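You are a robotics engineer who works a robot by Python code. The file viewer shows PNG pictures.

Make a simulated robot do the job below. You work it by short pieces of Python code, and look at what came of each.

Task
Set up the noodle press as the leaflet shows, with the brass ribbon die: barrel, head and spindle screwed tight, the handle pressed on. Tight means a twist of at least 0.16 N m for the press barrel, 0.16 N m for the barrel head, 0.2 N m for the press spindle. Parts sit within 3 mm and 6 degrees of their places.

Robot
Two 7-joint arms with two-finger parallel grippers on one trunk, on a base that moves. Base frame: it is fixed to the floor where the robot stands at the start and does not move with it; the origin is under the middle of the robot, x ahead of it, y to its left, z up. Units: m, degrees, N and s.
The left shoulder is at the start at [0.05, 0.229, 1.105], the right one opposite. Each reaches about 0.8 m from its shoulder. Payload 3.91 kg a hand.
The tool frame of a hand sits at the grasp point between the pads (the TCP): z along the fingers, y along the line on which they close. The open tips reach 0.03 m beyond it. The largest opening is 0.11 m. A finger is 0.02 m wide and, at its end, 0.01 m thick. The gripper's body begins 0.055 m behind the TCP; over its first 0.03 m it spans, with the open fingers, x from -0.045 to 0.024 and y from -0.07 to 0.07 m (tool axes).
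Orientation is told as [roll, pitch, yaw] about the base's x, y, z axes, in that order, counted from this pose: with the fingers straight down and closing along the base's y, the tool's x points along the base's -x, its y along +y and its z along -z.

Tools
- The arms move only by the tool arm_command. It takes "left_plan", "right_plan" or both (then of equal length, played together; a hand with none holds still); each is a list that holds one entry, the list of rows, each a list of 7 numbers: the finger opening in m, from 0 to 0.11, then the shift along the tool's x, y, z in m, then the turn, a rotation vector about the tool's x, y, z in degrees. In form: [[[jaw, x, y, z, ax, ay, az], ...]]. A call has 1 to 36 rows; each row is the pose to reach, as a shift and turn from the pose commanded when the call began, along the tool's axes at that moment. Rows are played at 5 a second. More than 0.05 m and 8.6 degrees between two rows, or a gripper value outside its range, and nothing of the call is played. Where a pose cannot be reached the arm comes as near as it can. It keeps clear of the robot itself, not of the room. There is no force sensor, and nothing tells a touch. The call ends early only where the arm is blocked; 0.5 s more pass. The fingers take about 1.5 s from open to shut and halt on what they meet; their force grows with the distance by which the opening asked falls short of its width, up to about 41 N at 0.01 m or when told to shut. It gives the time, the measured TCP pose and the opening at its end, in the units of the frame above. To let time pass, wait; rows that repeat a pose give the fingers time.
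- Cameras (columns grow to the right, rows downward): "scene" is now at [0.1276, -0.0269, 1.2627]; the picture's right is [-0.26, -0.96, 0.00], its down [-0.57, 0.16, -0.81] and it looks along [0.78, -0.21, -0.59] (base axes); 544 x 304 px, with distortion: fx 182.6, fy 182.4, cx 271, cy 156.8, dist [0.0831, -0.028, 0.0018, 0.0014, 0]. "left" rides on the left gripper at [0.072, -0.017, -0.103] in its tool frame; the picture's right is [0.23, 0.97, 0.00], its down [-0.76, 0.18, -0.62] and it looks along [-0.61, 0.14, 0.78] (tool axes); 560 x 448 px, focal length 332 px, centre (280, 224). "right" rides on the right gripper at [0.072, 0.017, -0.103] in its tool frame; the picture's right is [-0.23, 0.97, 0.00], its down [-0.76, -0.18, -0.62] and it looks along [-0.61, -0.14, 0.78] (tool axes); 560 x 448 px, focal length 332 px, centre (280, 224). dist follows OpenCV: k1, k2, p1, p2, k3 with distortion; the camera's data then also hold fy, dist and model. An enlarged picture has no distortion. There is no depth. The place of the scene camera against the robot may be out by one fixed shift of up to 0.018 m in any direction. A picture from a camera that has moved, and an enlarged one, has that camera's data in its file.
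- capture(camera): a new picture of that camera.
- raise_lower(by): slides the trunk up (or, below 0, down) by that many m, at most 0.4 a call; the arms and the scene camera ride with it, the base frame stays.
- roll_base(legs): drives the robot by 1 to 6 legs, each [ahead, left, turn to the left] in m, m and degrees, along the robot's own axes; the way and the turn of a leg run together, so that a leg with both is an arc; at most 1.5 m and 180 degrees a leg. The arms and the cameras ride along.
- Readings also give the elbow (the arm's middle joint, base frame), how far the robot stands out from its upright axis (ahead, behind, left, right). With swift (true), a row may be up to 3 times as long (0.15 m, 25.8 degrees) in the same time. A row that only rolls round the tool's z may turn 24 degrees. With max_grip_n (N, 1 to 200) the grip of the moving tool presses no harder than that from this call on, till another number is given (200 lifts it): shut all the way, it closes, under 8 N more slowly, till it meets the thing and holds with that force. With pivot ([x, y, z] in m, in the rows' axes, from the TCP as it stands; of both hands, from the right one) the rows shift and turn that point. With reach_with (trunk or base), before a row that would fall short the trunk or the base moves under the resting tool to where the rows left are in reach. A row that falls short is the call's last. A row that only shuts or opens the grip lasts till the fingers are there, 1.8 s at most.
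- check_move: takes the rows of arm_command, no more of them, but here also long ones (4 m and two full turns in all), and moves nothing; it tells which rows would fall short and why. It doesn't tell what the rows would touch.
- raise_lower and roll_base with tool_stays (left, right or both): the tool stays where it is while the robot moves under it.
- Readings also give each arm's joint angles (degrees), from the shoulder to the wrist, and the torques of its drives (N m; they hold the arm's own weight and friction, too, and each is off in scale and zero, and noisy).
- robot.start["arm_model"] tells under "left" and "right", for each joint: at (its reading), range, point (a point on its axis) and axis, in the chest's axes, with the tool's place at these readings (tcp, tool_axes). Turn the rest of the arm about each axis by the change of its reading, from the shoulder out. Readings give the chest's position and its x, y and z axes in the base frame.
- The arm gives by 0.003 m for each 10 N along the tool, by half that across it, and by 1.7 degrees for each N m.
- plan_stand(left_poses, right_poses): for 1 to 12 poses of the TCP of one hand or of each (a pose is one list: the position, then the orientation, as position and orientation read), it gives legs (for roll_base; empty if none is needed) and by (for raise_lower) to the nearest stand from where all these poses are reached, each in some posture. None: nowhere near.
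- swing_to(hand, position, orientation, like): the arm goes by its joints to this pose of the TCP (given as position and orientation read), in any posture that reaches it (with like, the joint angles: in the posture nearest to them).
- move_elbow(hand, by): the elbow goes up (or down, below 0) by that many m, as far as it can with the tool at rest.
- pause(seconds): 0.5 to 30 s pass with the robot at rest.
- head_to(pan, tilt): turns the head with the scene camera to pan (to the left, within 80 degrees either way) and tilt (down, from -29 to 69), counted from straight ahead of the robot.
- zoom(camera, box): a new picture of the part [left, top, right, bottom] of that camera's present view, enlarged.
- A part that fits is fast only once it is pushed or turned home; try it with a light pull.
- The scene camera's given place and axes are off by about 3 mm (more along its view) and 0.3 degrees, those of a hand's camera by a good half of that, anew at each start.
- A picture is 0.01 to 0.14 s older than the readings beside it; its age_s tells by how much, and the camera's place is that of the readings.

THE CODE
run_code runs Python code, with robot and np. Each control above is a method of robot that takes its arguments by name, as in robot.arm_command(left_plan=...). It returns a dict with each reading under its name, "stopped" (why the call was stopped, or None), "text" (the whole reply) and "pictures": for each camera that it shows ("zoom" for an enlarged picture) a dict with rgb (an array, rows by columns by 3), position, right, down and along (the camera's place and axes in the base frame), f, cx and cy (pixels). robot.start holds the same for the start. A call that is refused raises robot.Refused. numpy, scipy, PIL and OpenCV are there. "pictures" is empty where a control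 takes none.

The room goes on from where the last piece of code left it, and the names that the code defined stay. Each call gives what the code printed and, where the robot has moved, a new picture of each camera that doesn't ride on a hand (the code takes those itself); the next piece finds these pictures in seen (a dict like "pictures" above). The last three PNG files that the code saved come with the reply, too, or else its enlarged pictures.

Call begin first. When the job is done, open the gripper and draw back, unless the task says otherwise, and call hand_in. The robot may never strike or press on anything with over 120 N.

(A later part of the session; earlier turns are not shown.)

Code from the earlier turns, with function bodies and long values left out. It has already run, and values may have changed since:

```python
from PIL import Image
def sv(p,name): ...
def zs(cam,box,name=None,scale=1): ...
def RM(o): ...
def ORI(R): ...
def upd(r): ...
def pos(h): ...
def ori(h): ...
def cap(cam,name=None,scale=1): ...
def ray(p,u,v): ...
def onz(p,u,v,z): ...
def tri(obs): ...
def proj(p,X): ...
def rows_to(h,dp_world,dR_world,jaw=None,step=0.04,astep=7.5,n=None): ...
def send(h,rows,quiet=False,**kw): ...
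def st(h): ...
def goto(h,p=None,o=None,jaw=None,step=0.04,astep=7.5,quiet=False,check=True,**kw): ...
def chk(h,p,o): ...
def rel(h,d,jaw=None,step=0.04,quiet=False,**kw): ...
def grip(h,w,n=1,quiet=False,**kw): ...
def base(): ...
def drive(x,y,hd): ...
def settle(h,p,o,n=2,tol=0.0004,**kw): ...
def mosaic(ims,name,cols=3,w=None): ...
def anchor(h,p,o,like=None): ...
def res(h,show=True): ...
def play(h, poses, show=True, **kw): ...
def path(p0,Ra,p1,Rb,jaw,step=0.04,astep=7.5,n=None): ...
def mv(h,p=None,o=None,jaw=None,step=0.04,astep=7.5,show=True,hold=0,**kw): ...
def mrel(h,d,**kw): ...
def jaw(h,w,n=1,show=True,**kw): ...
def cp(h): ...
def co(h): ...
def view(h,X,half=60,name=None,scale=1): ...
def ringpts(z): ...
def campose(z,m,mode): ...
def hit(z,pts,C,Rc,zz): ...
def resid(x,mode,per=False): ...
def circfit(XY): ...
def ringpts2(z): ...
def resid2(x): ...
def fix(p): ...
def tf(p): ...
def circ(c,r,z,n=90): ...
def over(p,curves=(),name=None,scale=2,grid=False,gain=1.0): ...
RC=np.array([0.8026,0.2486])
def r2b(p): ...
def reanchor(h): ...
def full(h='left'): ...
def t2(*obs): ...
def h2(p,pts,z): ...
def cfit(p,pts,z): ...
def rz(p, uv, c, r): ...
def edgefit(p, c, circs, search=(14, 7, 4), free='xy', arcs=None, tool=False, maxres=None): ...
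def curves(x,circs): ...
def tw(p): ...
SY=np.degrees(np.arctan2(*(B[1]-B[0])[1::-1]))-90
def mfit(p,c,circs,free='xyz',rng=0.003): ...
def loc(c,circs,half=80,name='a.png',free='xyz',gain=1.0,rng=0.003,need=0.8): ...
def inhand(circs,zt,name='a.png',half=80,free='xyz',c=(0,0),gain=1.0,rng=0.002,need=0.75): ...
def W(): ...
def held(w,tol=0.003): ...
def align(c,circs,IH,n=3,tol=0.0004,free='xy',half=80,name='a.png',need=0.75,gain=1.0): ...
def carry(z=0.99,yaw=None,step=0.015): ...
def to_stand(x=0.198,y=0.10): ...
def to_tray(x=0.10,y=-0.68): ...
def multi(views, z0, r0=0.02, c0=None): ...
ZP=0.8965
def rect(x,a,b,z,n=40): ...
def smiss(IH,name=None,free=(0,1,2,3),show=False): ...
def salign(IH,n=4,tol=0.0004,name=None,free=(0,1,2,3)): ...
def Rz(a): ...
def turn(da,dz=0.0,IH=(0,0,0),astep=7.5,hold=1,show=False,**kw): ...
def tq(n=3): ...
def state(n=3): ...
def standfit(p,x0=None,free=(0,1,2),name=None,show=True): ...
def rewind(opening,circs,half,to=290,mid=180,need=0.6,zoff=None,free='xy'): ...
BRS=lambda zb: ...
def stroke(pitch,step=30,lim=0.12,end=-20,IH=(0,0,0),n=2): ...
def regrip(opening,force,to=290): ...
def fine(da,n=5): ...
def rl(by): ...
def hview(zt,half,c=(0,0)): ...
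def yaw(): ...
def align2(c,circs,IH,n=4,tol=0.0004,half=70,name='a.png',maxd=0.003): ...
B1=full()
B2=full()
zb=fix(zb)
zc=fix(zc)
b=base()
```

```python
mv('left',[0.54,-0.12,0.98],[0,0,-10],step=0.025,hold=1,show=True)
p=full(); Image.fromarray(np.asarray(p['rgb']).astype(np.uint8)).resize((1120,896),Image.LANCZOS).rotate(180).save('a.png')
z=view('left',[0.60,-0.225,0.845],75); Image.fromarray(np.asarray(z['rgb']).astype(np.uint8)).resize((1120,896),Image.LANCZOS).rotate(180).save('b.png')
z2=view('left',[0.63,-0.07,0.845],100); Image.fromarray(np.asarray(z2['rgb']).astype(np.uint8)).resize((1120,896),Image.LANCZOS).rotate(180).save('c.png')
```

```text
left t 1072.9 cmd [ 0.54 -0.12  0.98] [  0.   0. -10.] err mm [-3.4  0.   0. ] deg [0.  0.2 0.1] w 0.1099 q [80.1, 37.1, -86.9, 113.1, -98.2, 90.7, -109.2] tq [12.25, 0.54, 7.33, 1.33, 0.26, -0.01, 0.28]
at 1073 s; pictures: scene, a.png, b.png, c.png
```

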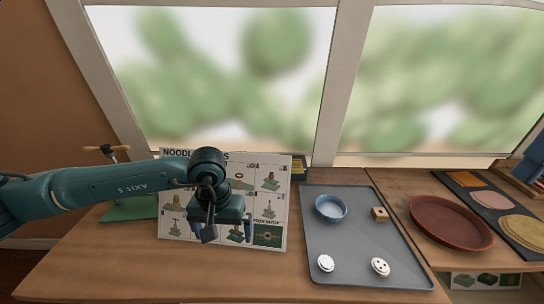

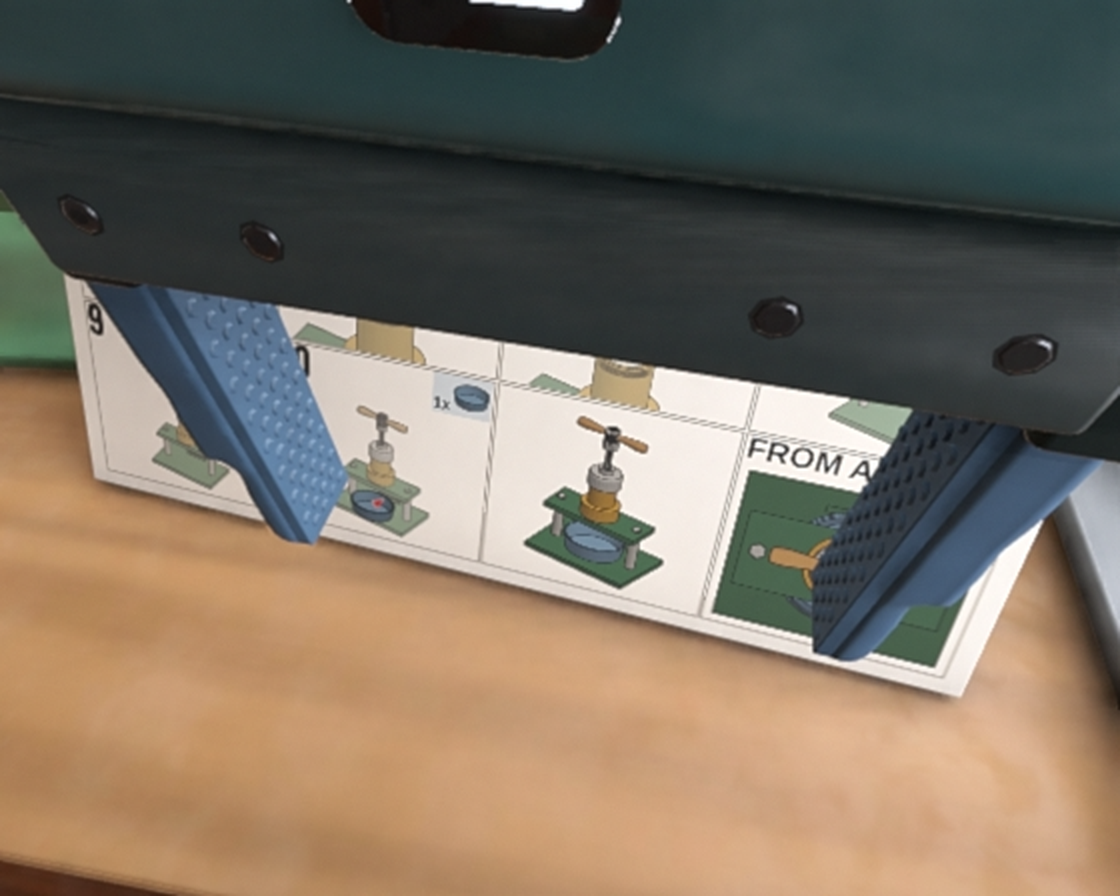

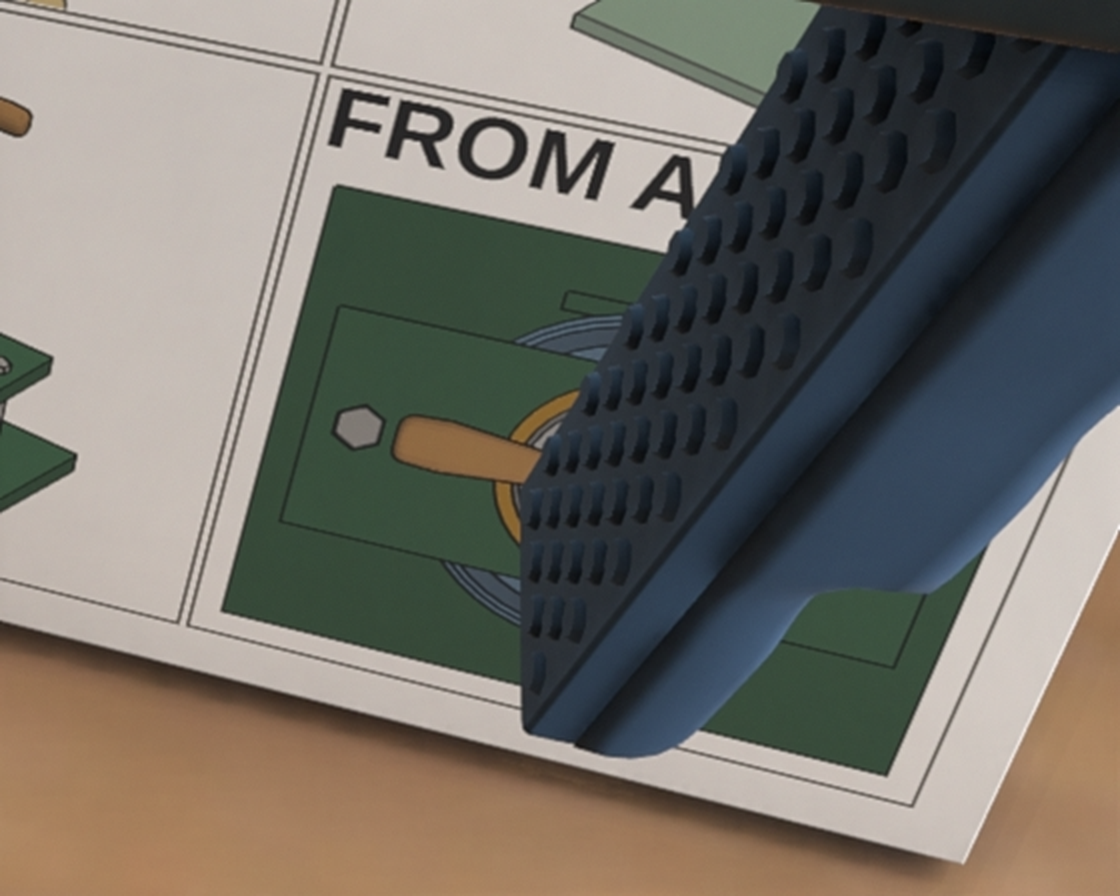

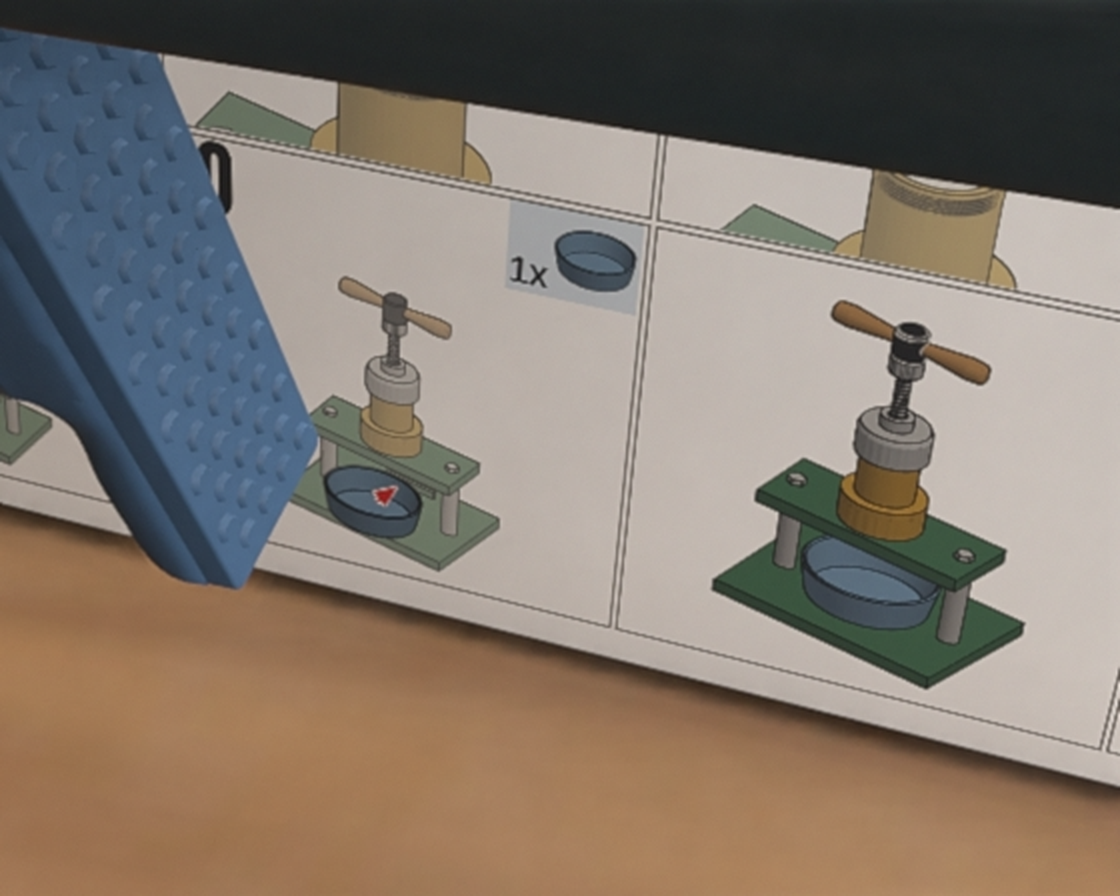

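```python
mv('left',[0.52,-0.19,0.98],[0,0,-10],step=0.025,hold=1,show=False)
z=view('left',[0.60,-0.225,0.845],75); im=Image.fromarray(np.asarray(z['rgb']).astype(np.uint8)).resize((1120,896),Image.LANCZOS).rotate(180); im.save('b.png')
```

```text
at 1074 s; pictures: scene, b.png
```

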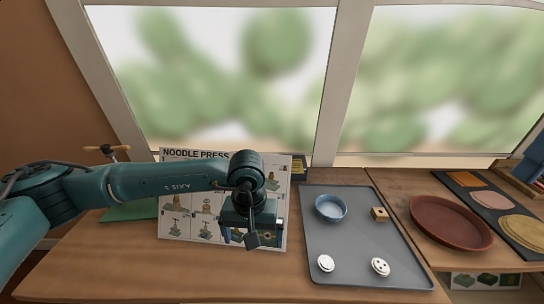

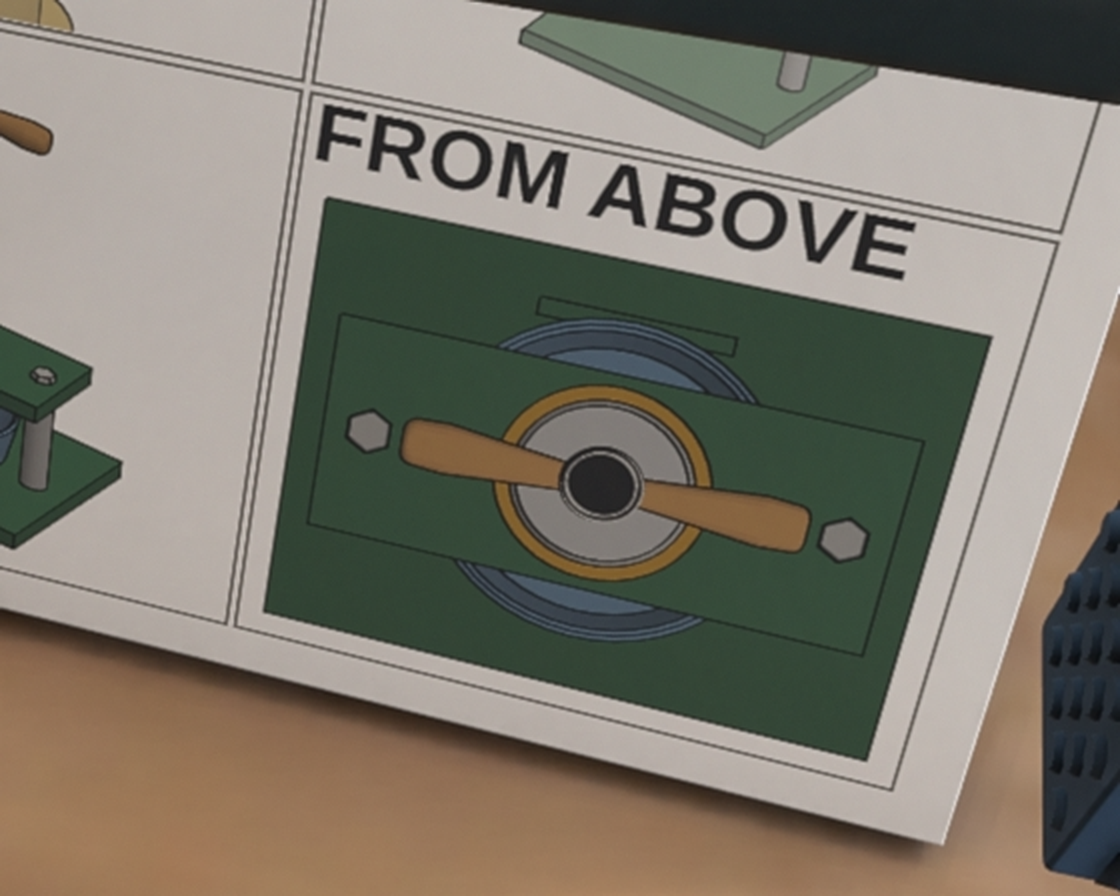

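```python
import cv2
src=np.float32([(342,313),(924,441),(863,655),(307,523)])
k=5.0
dst=np.float32([(-89.8,-37.9),(89.8,-37.9),(89.8,37.9),(-89.8,37.9)])*k+np.float32([560,420])
H=cv2.getPerspectiveTransform(src,dst)
R_=cv2.warpPerspective(np.asarray(im),H,(1120,840),flags=cv2.INTER_CUBIC)
R2=np.clip(R_.astype(float)*1.6,0,255).astype(np.uint8)
for r,c in ((54,(255,0,0)),):
    for a in range(0,360,5): cv2.circle(R2,(int(560+r*k*np.cos(np.radians(a))),int(420+r*k*np.sin(np.radians(a)))),1,c,-1)
cv2.drawMarker(R2,(560,420),(255,0,0))
Image.fromarray(R2).save('a.png')
```

```text
at 1074 s; pictures: a.png
```

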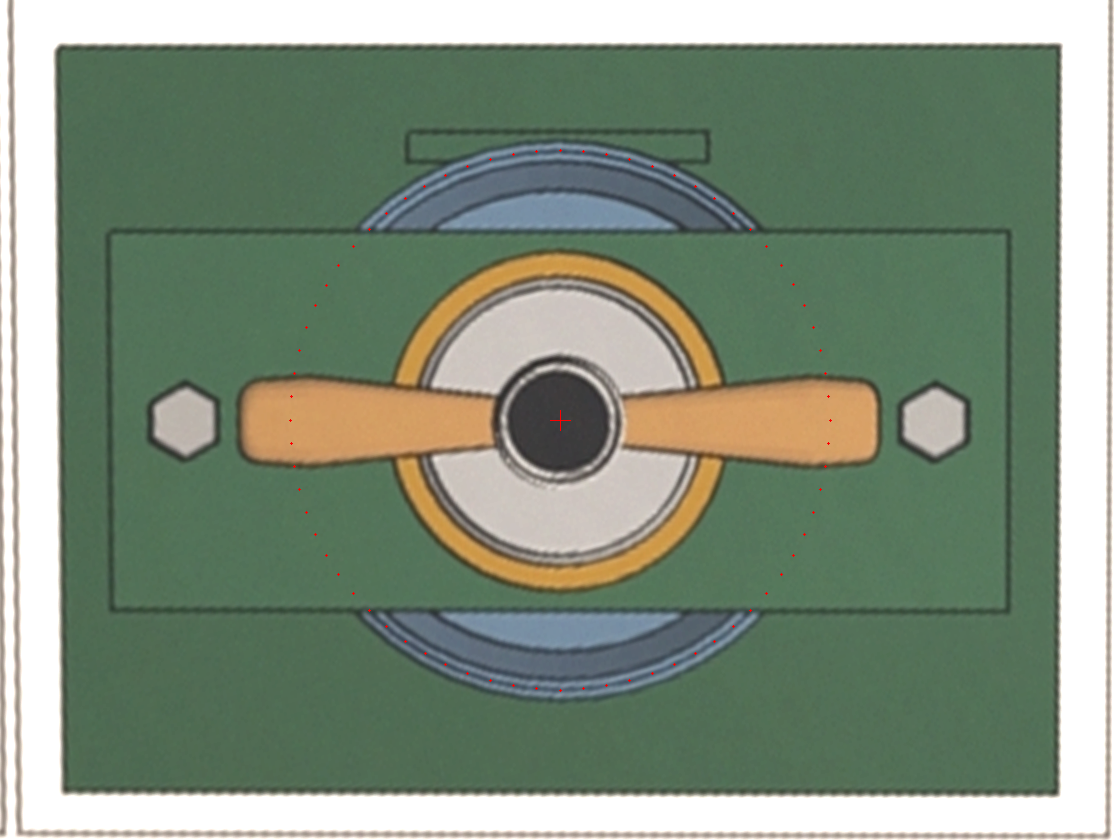

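```python
mv('left',[0.52,-0.17,1.03],[0,0,0],step=0.03,show=False)
carry(1.03,step=0.03)
to_tray(0.10,-0.68)
print(cp('left'))
mv('left',[0.66,-0.474,0.98],[0,0,0],step=0.03,hold=1)
W1=full(); Image.fromarray(np.asarray(W1['rgb']).astype(np.uint8)).resize((1120,896),Image.LANCZOS).save('a.png')
```

```text
base [ 0.1123 -0.2    -4.8   ] None t 1077.6 out [0.432, 0.295, 0.528, 0.584]
base [ 0.0778 -0.6778 -5.8   ] None t 1082.4 out [0.432, 0.295, 0.528, 0.584]
base [ 0.1046 -0.6798 -5.4   ] None t 1083.7 out [0.431, 0.295, 0.528, 0.584]
left t 1084.5 cmd [ 0.5053 -0.5212  1.0283] [ 0.   0.  -0.9] err mm [ 0.5  0.1 -0.4] deg [-0.1  0.   0.1] w 0.1099 q [82.5, 53.3, -80.3, 120.7, -92.1, 95.5, -108.3] tq [11.95, 0.82, 6.64, 0.99, 0.25, 0.12, 0.23]
chest [0.1027, -0.6809, 1.2126]
[ 0.5053 -0.5212  1.0283]
left t 1087.4 cmd [ 0.66  -0.474  0.98 ] [0. 0. 0.] err mm [ 0.   2.6 -0.8] deg [0.  0.  0.2] w 0.1099 q [79.6, 43.8, -81.9, 81.7, -97.6, 89.8, -136.9] tq [14.71, 1.49, 7.01, 1.93, 0.15, -0.03, 0.35]
at 1087 s; pictures: scene, a.png
```

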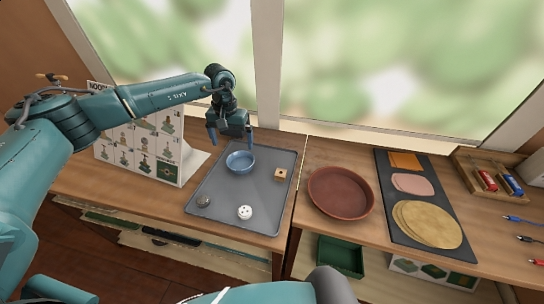

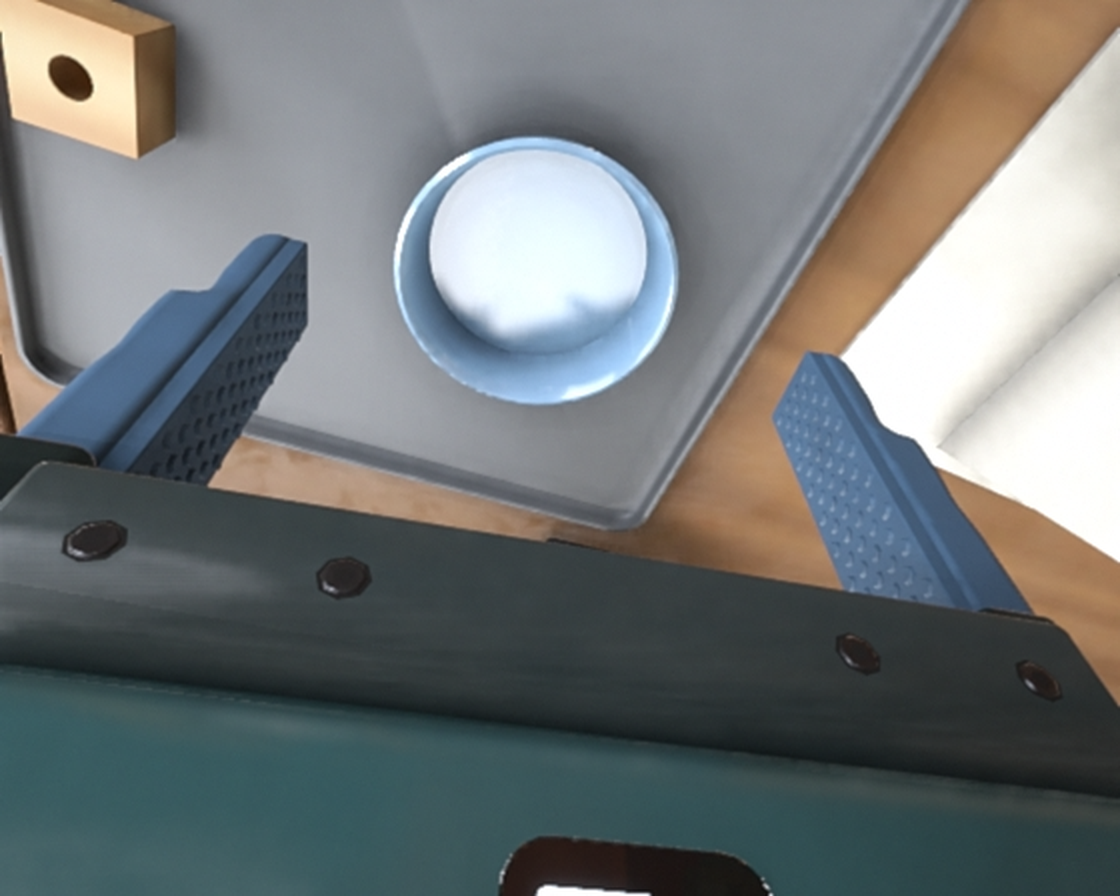

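```python
rim1=[(394,262),(410,206),(460,157),(535,137),(600,152),(655,200),(678,275),(660,340),(610,387),(540,405),(470,387),(415,330)]
fl1=[(430,245),(450,185),(535,150),(610,176),(646,245),(625,314),(540,354),(460,318)]
for z in (0.834,0.838,0.842): print(z,cfit(W1,rim1,z))
print(cfit(W1,fl1,0.8095))
mv('left',[0.64,-0.474,0.90],[0,-20,0],step=0.02,hold=1)
W2=full(); Image.fromarray(np.asarray(W2['rgb']).astype(np.uint8)).resize((1120,896),Image.LANCZOS).save('a.png')
W3=fix(view('left',[0.696,-0.474,0.825],95,'b.png',2))
```

```text
0.834 (array([ 0.7033, -0.4725,  0.0573]), np.float64(0.54))
0.838 (array([ 0.7014, -0.4728,  0.0564]), np.float64(0.54))
0.842 (array([ 0.6995, -0.4731,  0.0555]), np.float64(0.53))
(array([ 0.7021, -0.4728,  0.0465]), np.float64(0.6))
left t 1088.8 cmd [ 0.64  -0.474  0.9  ] [  0. -20.  -0.] err mm [-1.3  0.2 -1.2] deg [0.1 0.2 0.2] w 0.1099 q [68.7, 52.0, -86.6, 100.1, -122.8, 68.5, -120.0] tq [12.24, 1.81, 6.51, 1.97, 0.04, -0.04, 0.29]
at 1089 s; pictures: scene, a.png, b.png
```

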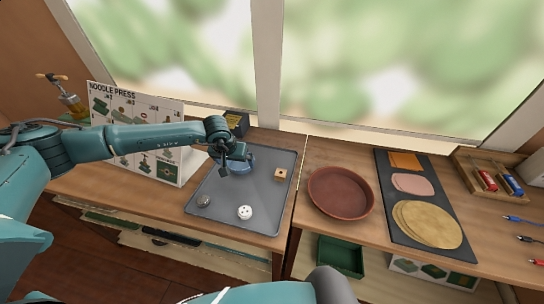

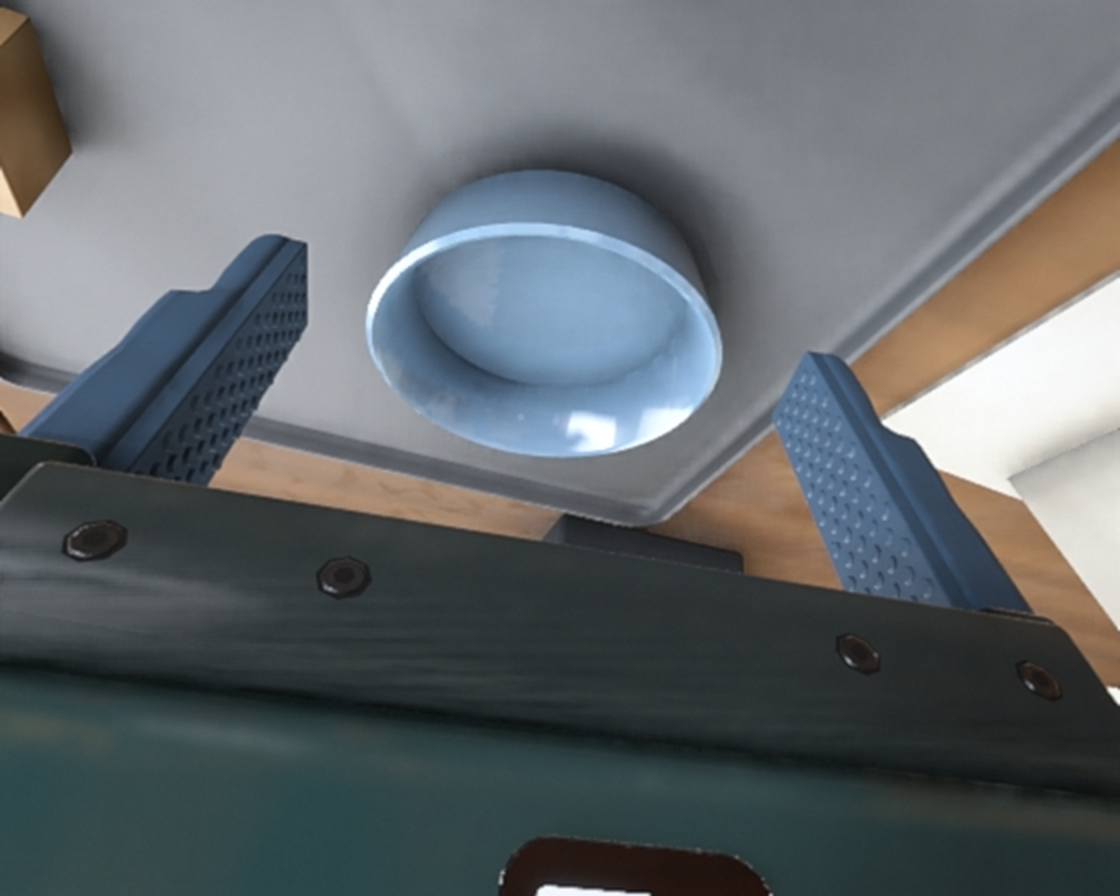

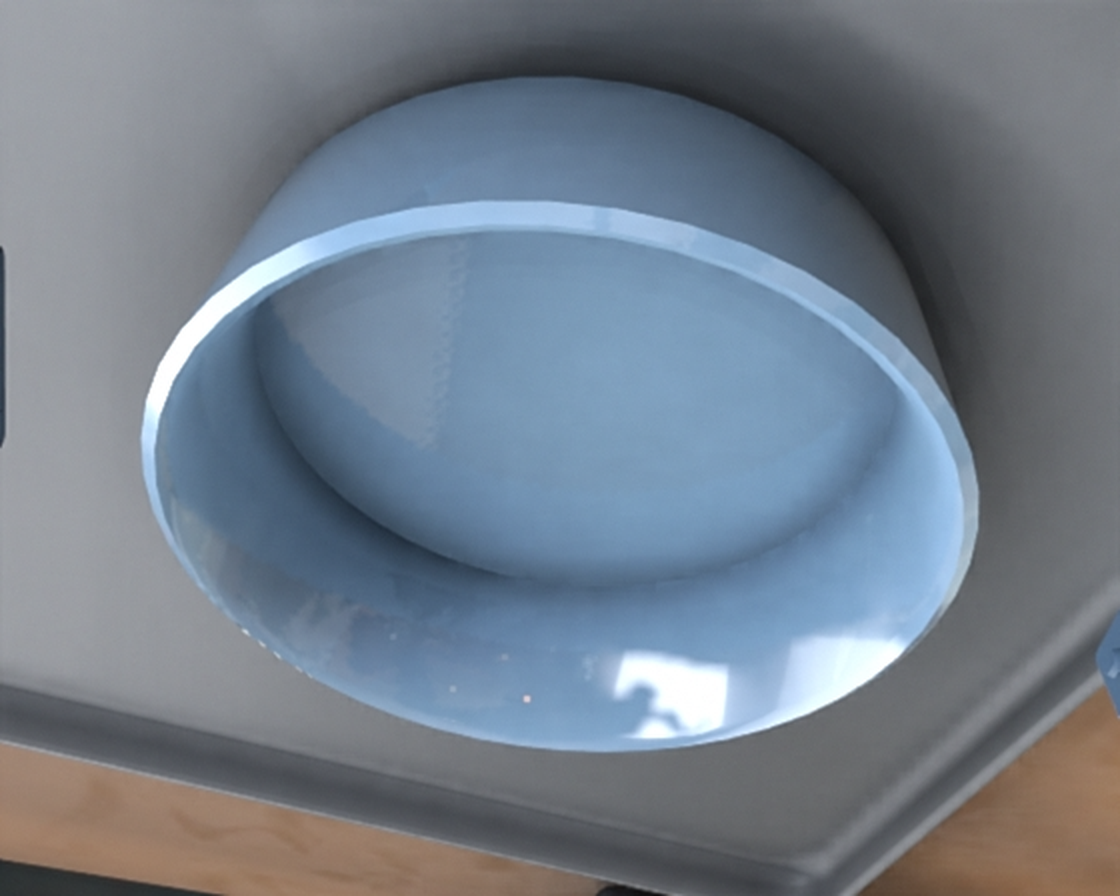

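```python
rim3=[(142,432),(165,352),(220,288),(300,240),(400,209),(510,201),(640,211),(750,244),(850,300),(930,375),(970,450),(979,510),(960,590)]
rim3b=[(900,662),(800,718),(700,744),(600,751),(500,743),(400,716),(300,670),(220,610),(165,530)]
print(multi([(W1,rim1),(W3,rim3)],0.838,0.056))
for z in (0.834,0.836,0.838,0.840): print(z,cfit(W3,rim3,z),cfit(W3,rim3+rim3b,z))
foot=[(290,176),(340,133),(420,95),(490,80),(560,77),(640,87),(730,116),(810,161),(870,213),(905,265)]
for z in (0.804,0.8055,0.807): print(z,cfit(W3,foot,z))
fl3=[(256,360),(290,440),(350,503),(420,549),(500,574),(600,588),(700,580),(790,545),(860,485)]
print(multi([(W1,fl1),(W3,fl3)],0.81,0.046))
```

```text
(array([ 0.7022, -0.4725,  0.836 ,  0.0567]), 0.37)
0.834 (array([ 0.7045, -0.4722,  0.0573]), np.float64(0.13)) (array([ 0.7045, -0.4721,  0.0574]), np.float64(0.19))
0.836 (array([ 0.702 , -0.4725,  0.0565]), np.float64(0.13)) (array([ 0.7021, -0.4724,  0.0566]), np.float64(0.19))
0.838 (array([ 0.6995, -0.4728,  0.0557]), np.float64(0.13)) (array([ 0.6996, -0.4727,  0.0557]), np.float64(0.18))
0.84 (array([ 0.6971, -0.4731,  0.0548]), np.float64(0.12)) (array([ 0.6971, -0.473 ,  0.0549]), np.float64(0.18))
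0.804 (array([ 0.7046, -0.472 ,  0.0513]), np.float64(0.18))
0.8055 (array([ 0.7031, -0.4722,  0.0509]), np.float64(0.18))
0.807 (array([ 0.7016, -0.4724,  0.0504]), np.float64(0.18))
(array([ 0.7019, -0.4725,  0.8097,  0.0464]), 0.54)
at 1089 s; pictures: none, as the robot has not moved
```

```python
OB=[-12,0,90]; print(RM(OB).round(3))
ax=RM(OB)[:,2]
BC=np.array([0.7018,-0.4725])
tip=np.array([BC[0]-0.04985,BC[1],0.817]); G=tip-0.03*ax; print(G)
mv('left',[0.635,-0.4725,0.93],[0,0,0],step=0.02,show=False)
print(chk('left',G-0.05*ax,OB))
mv('left',[0.635,-0.4725,0.93],OB,jaw=0.028,step=0.02,show=False)
mv('left',G-0.035*ax,OB,step=0.01,hold=2)
p=full()
BW=[(0.056,0.8365),(0.052,0.8365),(0.046,0.810)]
x,e,fr=mfit(p,BC,[(0.056,0.8365,-100,60)],free='xy'); print(x,e,fr)
over(p,curves([*BC,0,0],BW)+[np.array([tip-t*ax for t in (0,0.01,0.02)])],'a.png')
```

```text
[[-0.    -0.978  0.208]
 [-1.     0.    -0.   ]
 [ 0.    -0.208 -0.978]]
[ 0.6457 -0.4725  0.8463]
every row is in reach
left t 1094.4 cmd [ 0.6384 -0.4725  0.8806] [-12.  -0.  90.] err mm [-1.8 -0.6  0. ] deg [-0.2  0.  -0.2] w 0.0282 q [63.6, 48.7, -80.3, 93.2, -117.5, 73.0, -37.9] tq [12.65, 1.46, 6.72, 2.27, 0.05, -0.12, 0.28]
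[ 0.7027 -0.4733  0.      0.    ] 0.003 0.8
at 1094 s; pictures: scene, a.png
```

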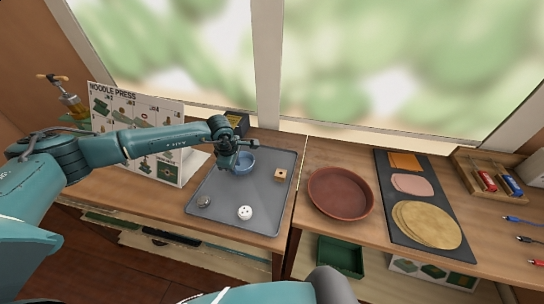

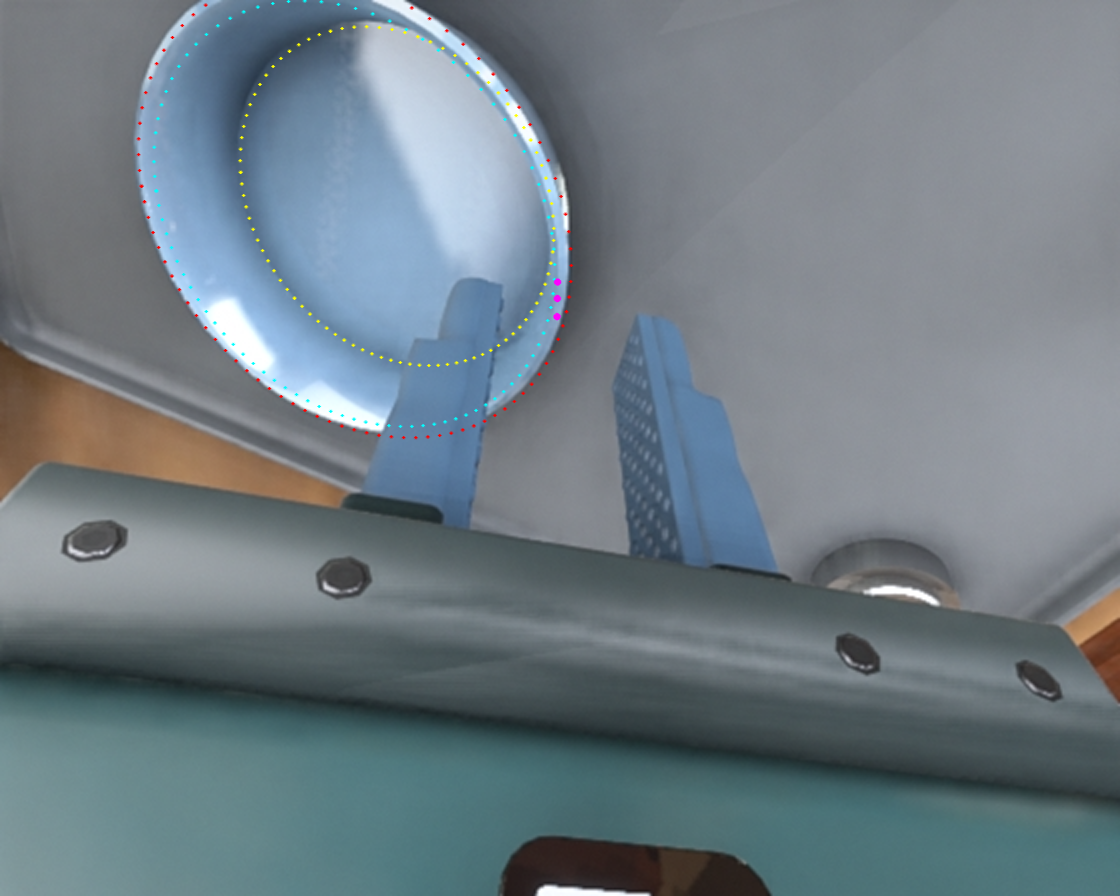

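```python
G=G+np.array([0.0012,0,0])
mv('left',G,OB,step=0.008,hold=2)
jaw('left',0.010,n=2,show=False)
jaw('left',0.0,n=6,max_grip_n=30); state(2)
p=cap('left','a.png',1.6)
GP=pos('left').copy()
mrel('left',[0,0,0.02],step=0.005,hold=2); 
p=full(); Image.fromarray(np.asarray(p['rgb']).astype(np.uint8)).resize((896,717),Image.LANCZOS).save('b.png')
```

```text
left t 1095.9 cmd [ 0.6469 -0.4725  0.8463] [-12.  -0.  90.] err mm [ 0.1 -0.2  0.3] deg [-0.2  0.  -0.2] w 0.0282 q [61.1, 45.8, -81.2, 87.1, -119.0, 68.9, -39.8] tq [12.82, 2.11, 6.44, 1.38, 0.01, -0.2, 0.23]
left t 1098.7 cmd [ 0.6469 -0.4725  0.8463] [-12.  -0.  90.] err mm [0.5 0.2 0.2] deg [-0.2  0.1 -0.1] w 0.0059 q [61.1, 45.8, -81.1, 86.9, -118.8, 68.9, -40.0] tq [13.67, 2.2, 6.52, 2.55, 0.13, -0.1, 0.29]
yaw 90.0 q7 -40.0 err [0.5 0.2 0.2] [-0.2  0.1 -0.1] tq [13.76  2.13  6.64  2.63  0.08 -0.1   0.26] w 0.0059
left t 1100.5 cmd [ 0.6469 -0.4725  0.8663] [-12.  -0.  90.] err mm [0.4 0.  0.7] deg [-0.1  0.2 -0.1] w 0.0059 q [62.7, 46.9, -80.4, 89.1, -117.6, 71.4, -39.8] tq [14.5, 2.27, 6.71, 1.91, -0.1, -0.2, 0.3]
at 1101 s; pictures: scene, a.png, b.png
```

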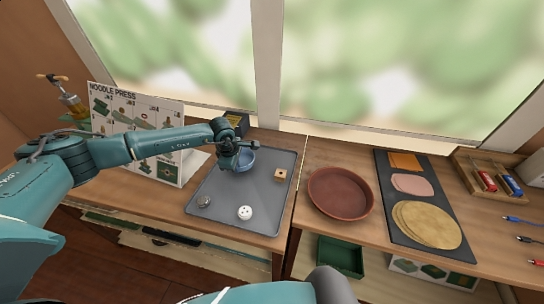

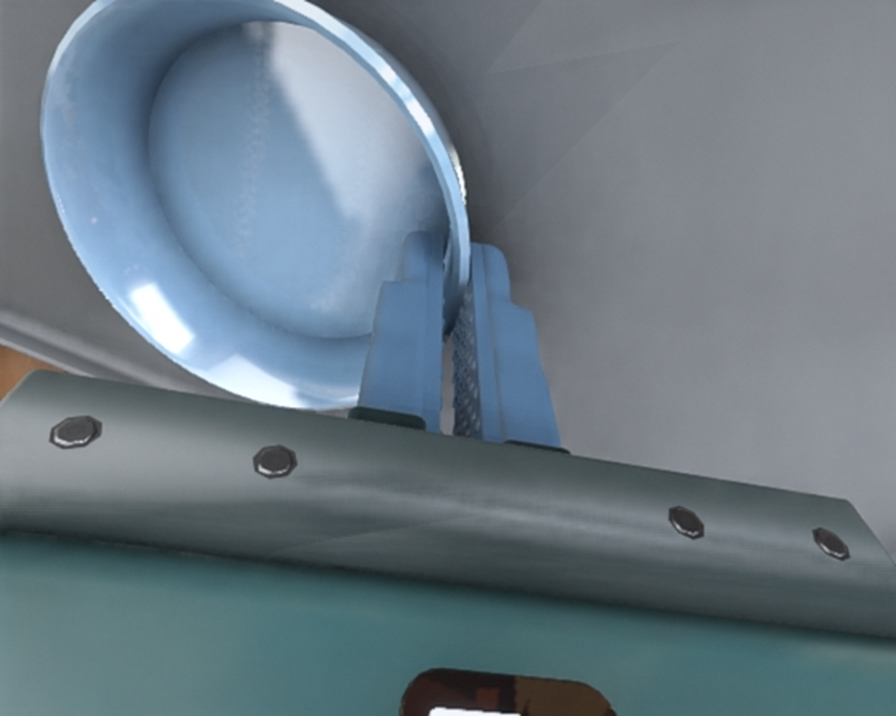

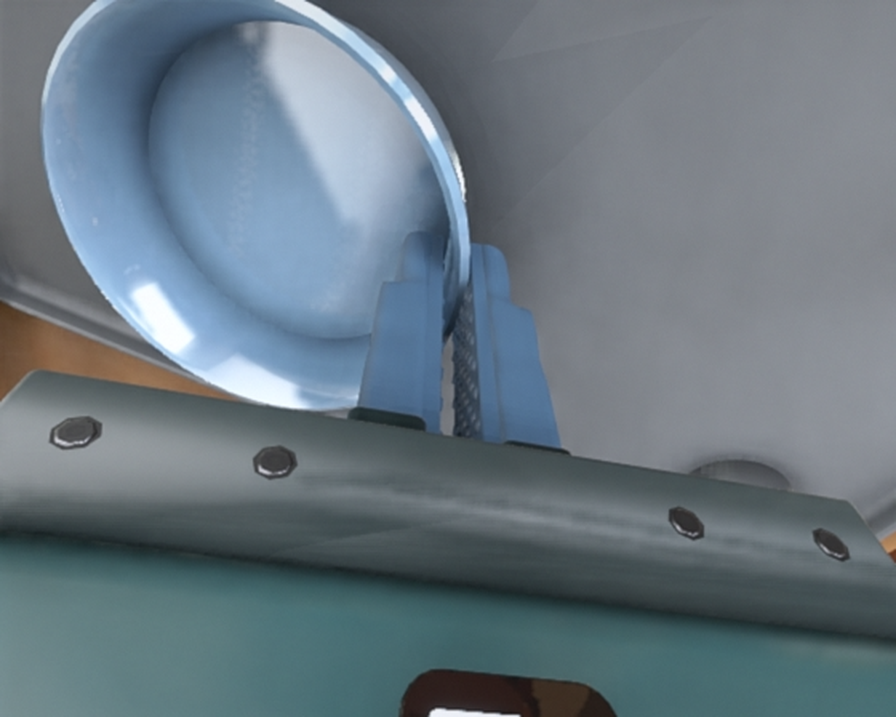

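```python
x,e,fr=mfit(p,BC,[(0.056,0.8565,-40,130)],free='xyz'); print(x,e,fr)
over(p,curves([*BC,0.02,0],BW),'a.png')
PB0=p
mv('left',[*cp('left')[:2],0.96],step=0.012,show=False); held(0.0059,0.002)
tgt=r2b([0.365,0.20,1.02]); print(tgt,chk('left',tgt,OB))
mv('left',tgt,OB,step=0.012,hold=1); held(0.0059,0.002)
p=cap('left','b.png',1.6)
```

```text
[ 0.7015 -0.4756  0.0012  0.    ] 0.077 0.87
[ 0.4869 -0.5151  1.02  ] every row is in reach
left t 1106.0 cmd [ 0.4869 -0.5151  1.02  ] [-12.  -0.  90.] err mm [1.5 0.7 0.8] deg [-0.1  0.2 -0.1] w 0.0059 q [74.0, 57.7, -74.1, 133.3, -106.4, 95.0, -11.6] tq [10.29, 1.33, 6.36, 1.52, -0.18, -0.14, 0.3]
at 1106 s; pictures: scene, a.png, b.png
```

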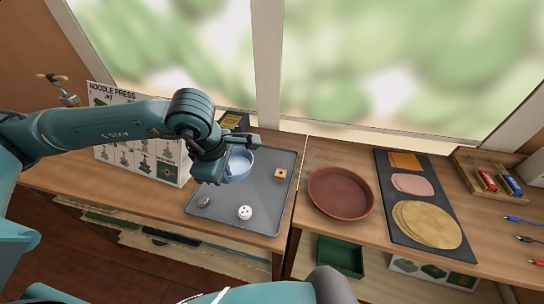

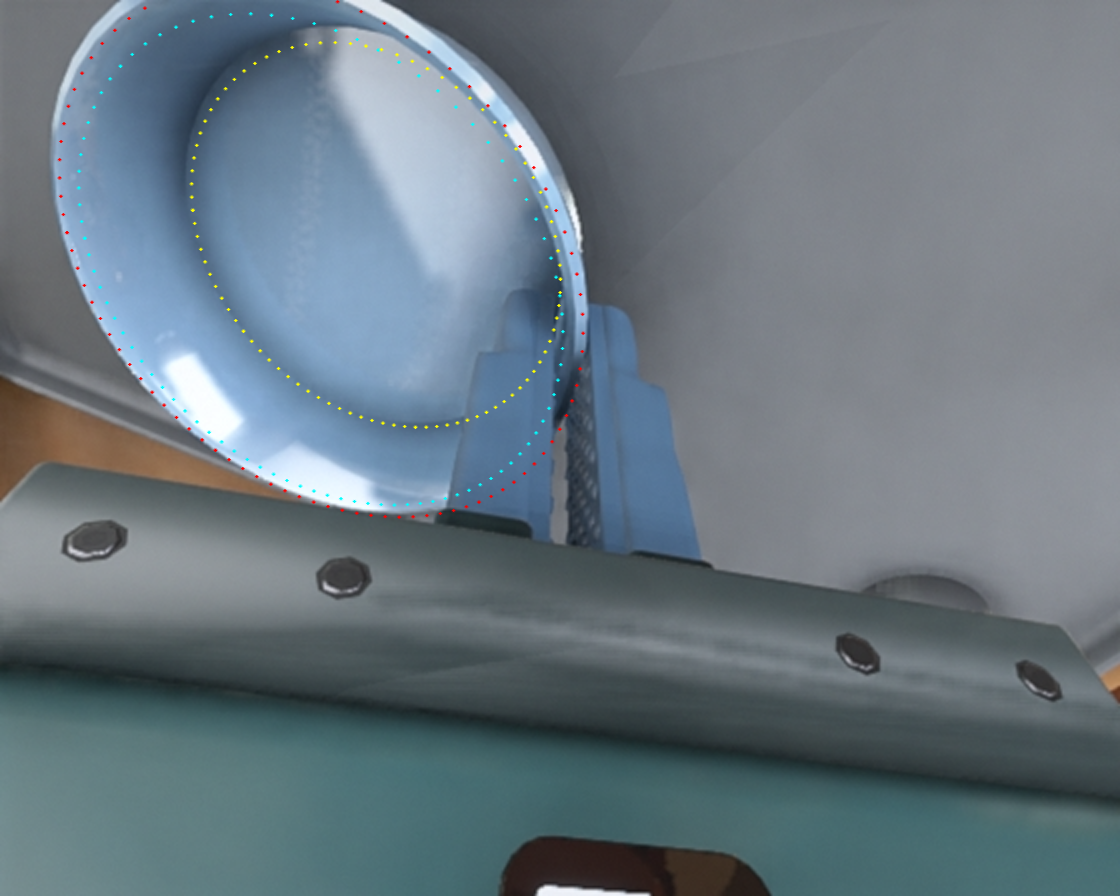

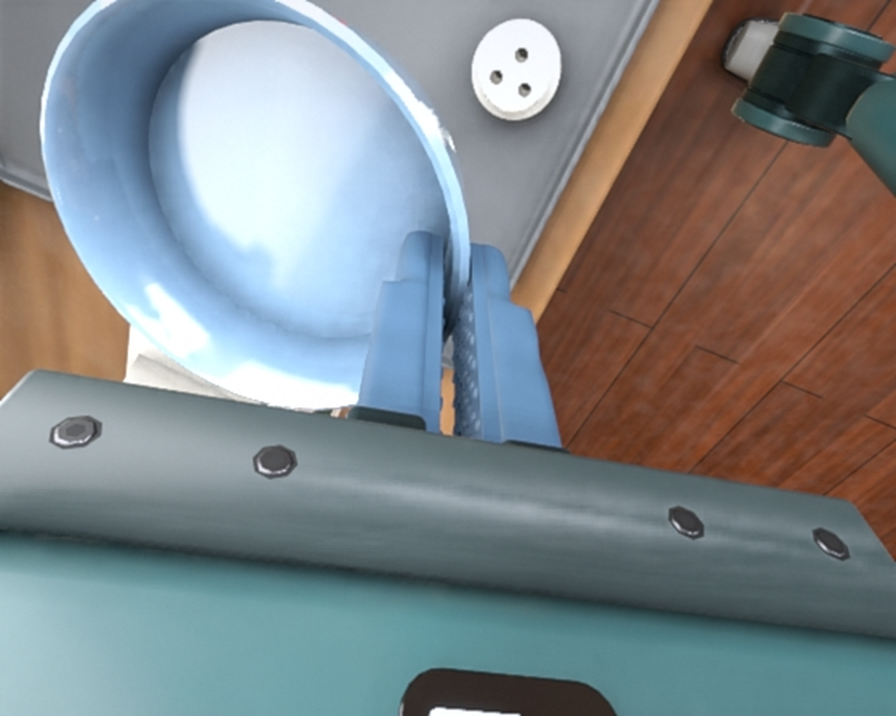

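```python
b=base(); drive(b[0]-0.02,b[1],-5.1); to_stand(0.17,0.10); held(0.0059,0.002)
p=full(); Image.fromarray(np.asarray(p['rgb']).astype(np.uint8)).resize((1120,896),Image.LANCZOS).save('a.png')
print(cp('left'),co('left'))
```

```text
base [ 0.08   -0.6848 -5.8   ] None t 1107.3 out [0.412, 0.295, 0.544, 0.583]
base [ 0.1583  0.1075 -6.9   ] None t 1114.5 out [0.412, 0.295, 0.545, 0.582]
base [ 0.1763  0.1043 -6.6   ] None t 1115.8 out [0.411, 0.295, 0.544, 0.583]
left t 1116.4 cmd [0.5568 0.2582 1.021 ] [-11.8   0.2  88.6] err mm [ 0.3 -0.3  0.2] deg [0. 0. 0.] w 0.0059 q [74.0, 57.7, -74.1, 133.3, -106.4, 95.0, -11.7] tq [11.14, 1.33, 6.6, 0.96, -0.08, 0.06, 0.25]
chest [0.1705, 0.1007, 1.2137]
[0.5568 0.2582 1.021 ] [-11.8   0.2  88.6]
at 1117 s; pictures: scene, a.png
```

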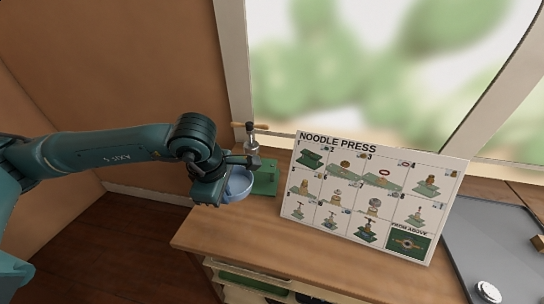

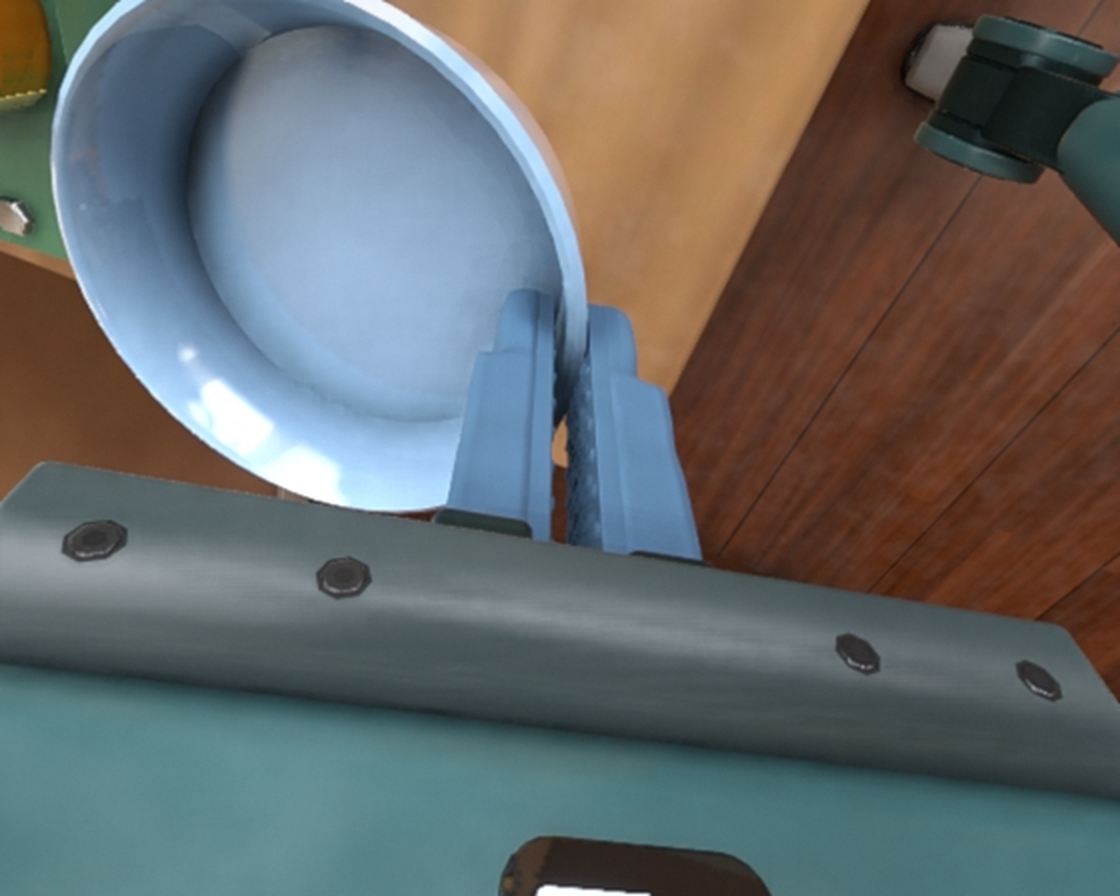

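```python
print(chk('left',[0.61,0.2525,0.868],OB))
mv('left',[0.61,0.2525,0.95],OB,step=0.012,show=False)
mv('left',[0.62,0.2525,0.868],OB,step=0.01,hold=1); held(0.0059,0.002)
p=full()
def standlines():
    c,s=np.cos(np.radians(SY)),np.sin(np.radians(SY)); R2=np.array([[c,-s],[s,c]])
    def rect(hx,hy,z):
        t=np.linspace(-1,1,30); P=np.concatenate([np.c_[hx*t,hy+0*t],np.c_[hx*t,-hy+0*t],np.c_[hx+0*t,hy*t],np.c_[-hx+0*t,hy*t]])
        return np.c_[P@R2.T+np.array(RC[:2]),np.full(len(P),z)]
    return [rect(0.0379,0.0898,ZP),rect(0.075,0.1,0.8135)]
over(p,standlines(),'a.png')
z=zs('scene',[200,120,320,230],'b.png',1.5)
```

```text
every row is in reach
left t 1121.5 cmd [0.62   0.2525 0.868 ] [-12.   0.  90.] err mm [-0.7 -2.  -0.1] deg [0.1 0.2 0. ] w 0.0059 q [60.1, 49.4, -84.4, 111.0, -125.8, 77.1, -18.3] tq [11.87, 2.01, 6.61, 3.3, -0.16, 0.04, 0.28]
at 1122 s; pictures: scene, a.png, b.png
```

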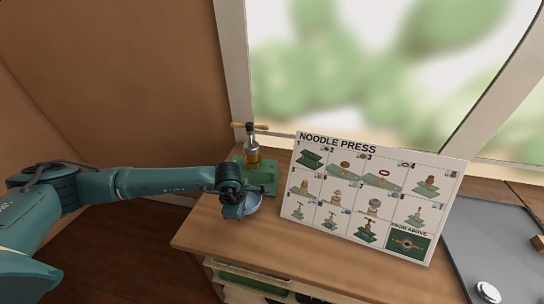

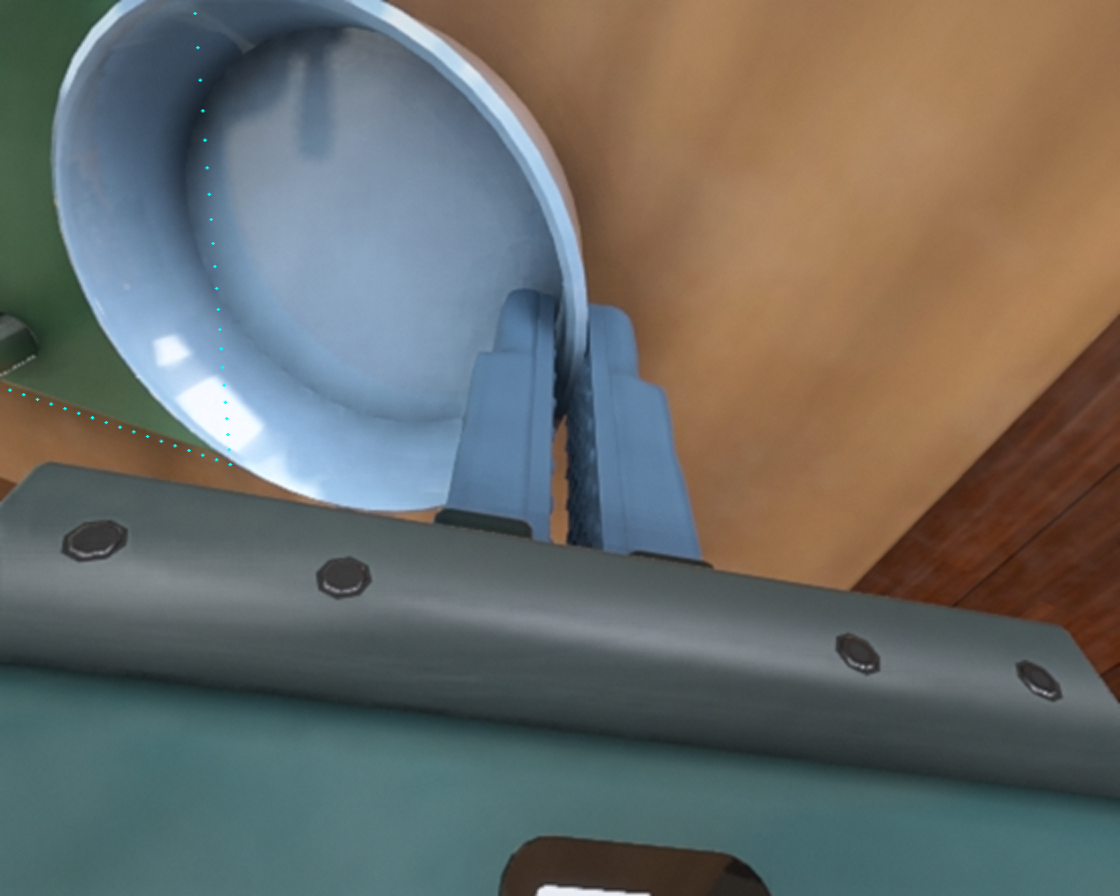

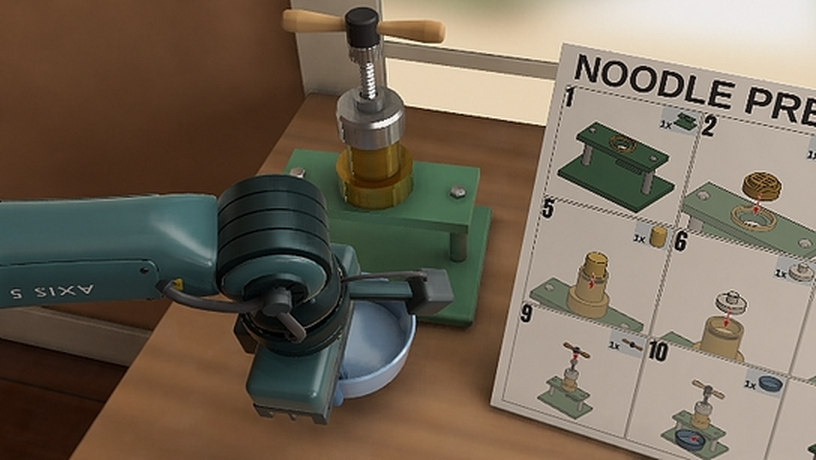

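```python
mv('left',[0.672,0.2535,0.866],OB,step=0.006,hold=1); held(0.0059,0.002)
mv('left',[0.691,0.2535,0.866],OB,step=0.004,hold=1); held(0.0059,0.002)
p=full(); over(p,standlines(),'a.png')
z=zs('scene',[200,120,320,230],'b.png',1.5)
```

```text
left t 1124.0 cmd [0.672  0.2535 0.866 ] [-12.   0.  90.] err mm [-0.4 -0.2  2.1] deg [0.1 0.2 0.1] w 0.0059 q [62.1, 45.5, -82.9, 99.3, -122.2, 75.0, -26.3] tq [13.34, 1.52, 6.95, 2.31, -0.16, -0.26, 0.23]
left t 1125.4 cmd [0.691  0.2535 0.866 ] [-12.   0.  90.] err mm [ 1.2 -0.2 -1.6] deg [0.1 0.2 0. ] w 0.0059 q [62.8, 43.6, -82.5, 94.5, -121.0, 74.3, -29.4] tq [14.09, 1.46, 7.44, 2.74, -0.04, -0.21, 0.26]
at 1125 s; pictures: scene, a.png, b.png
```

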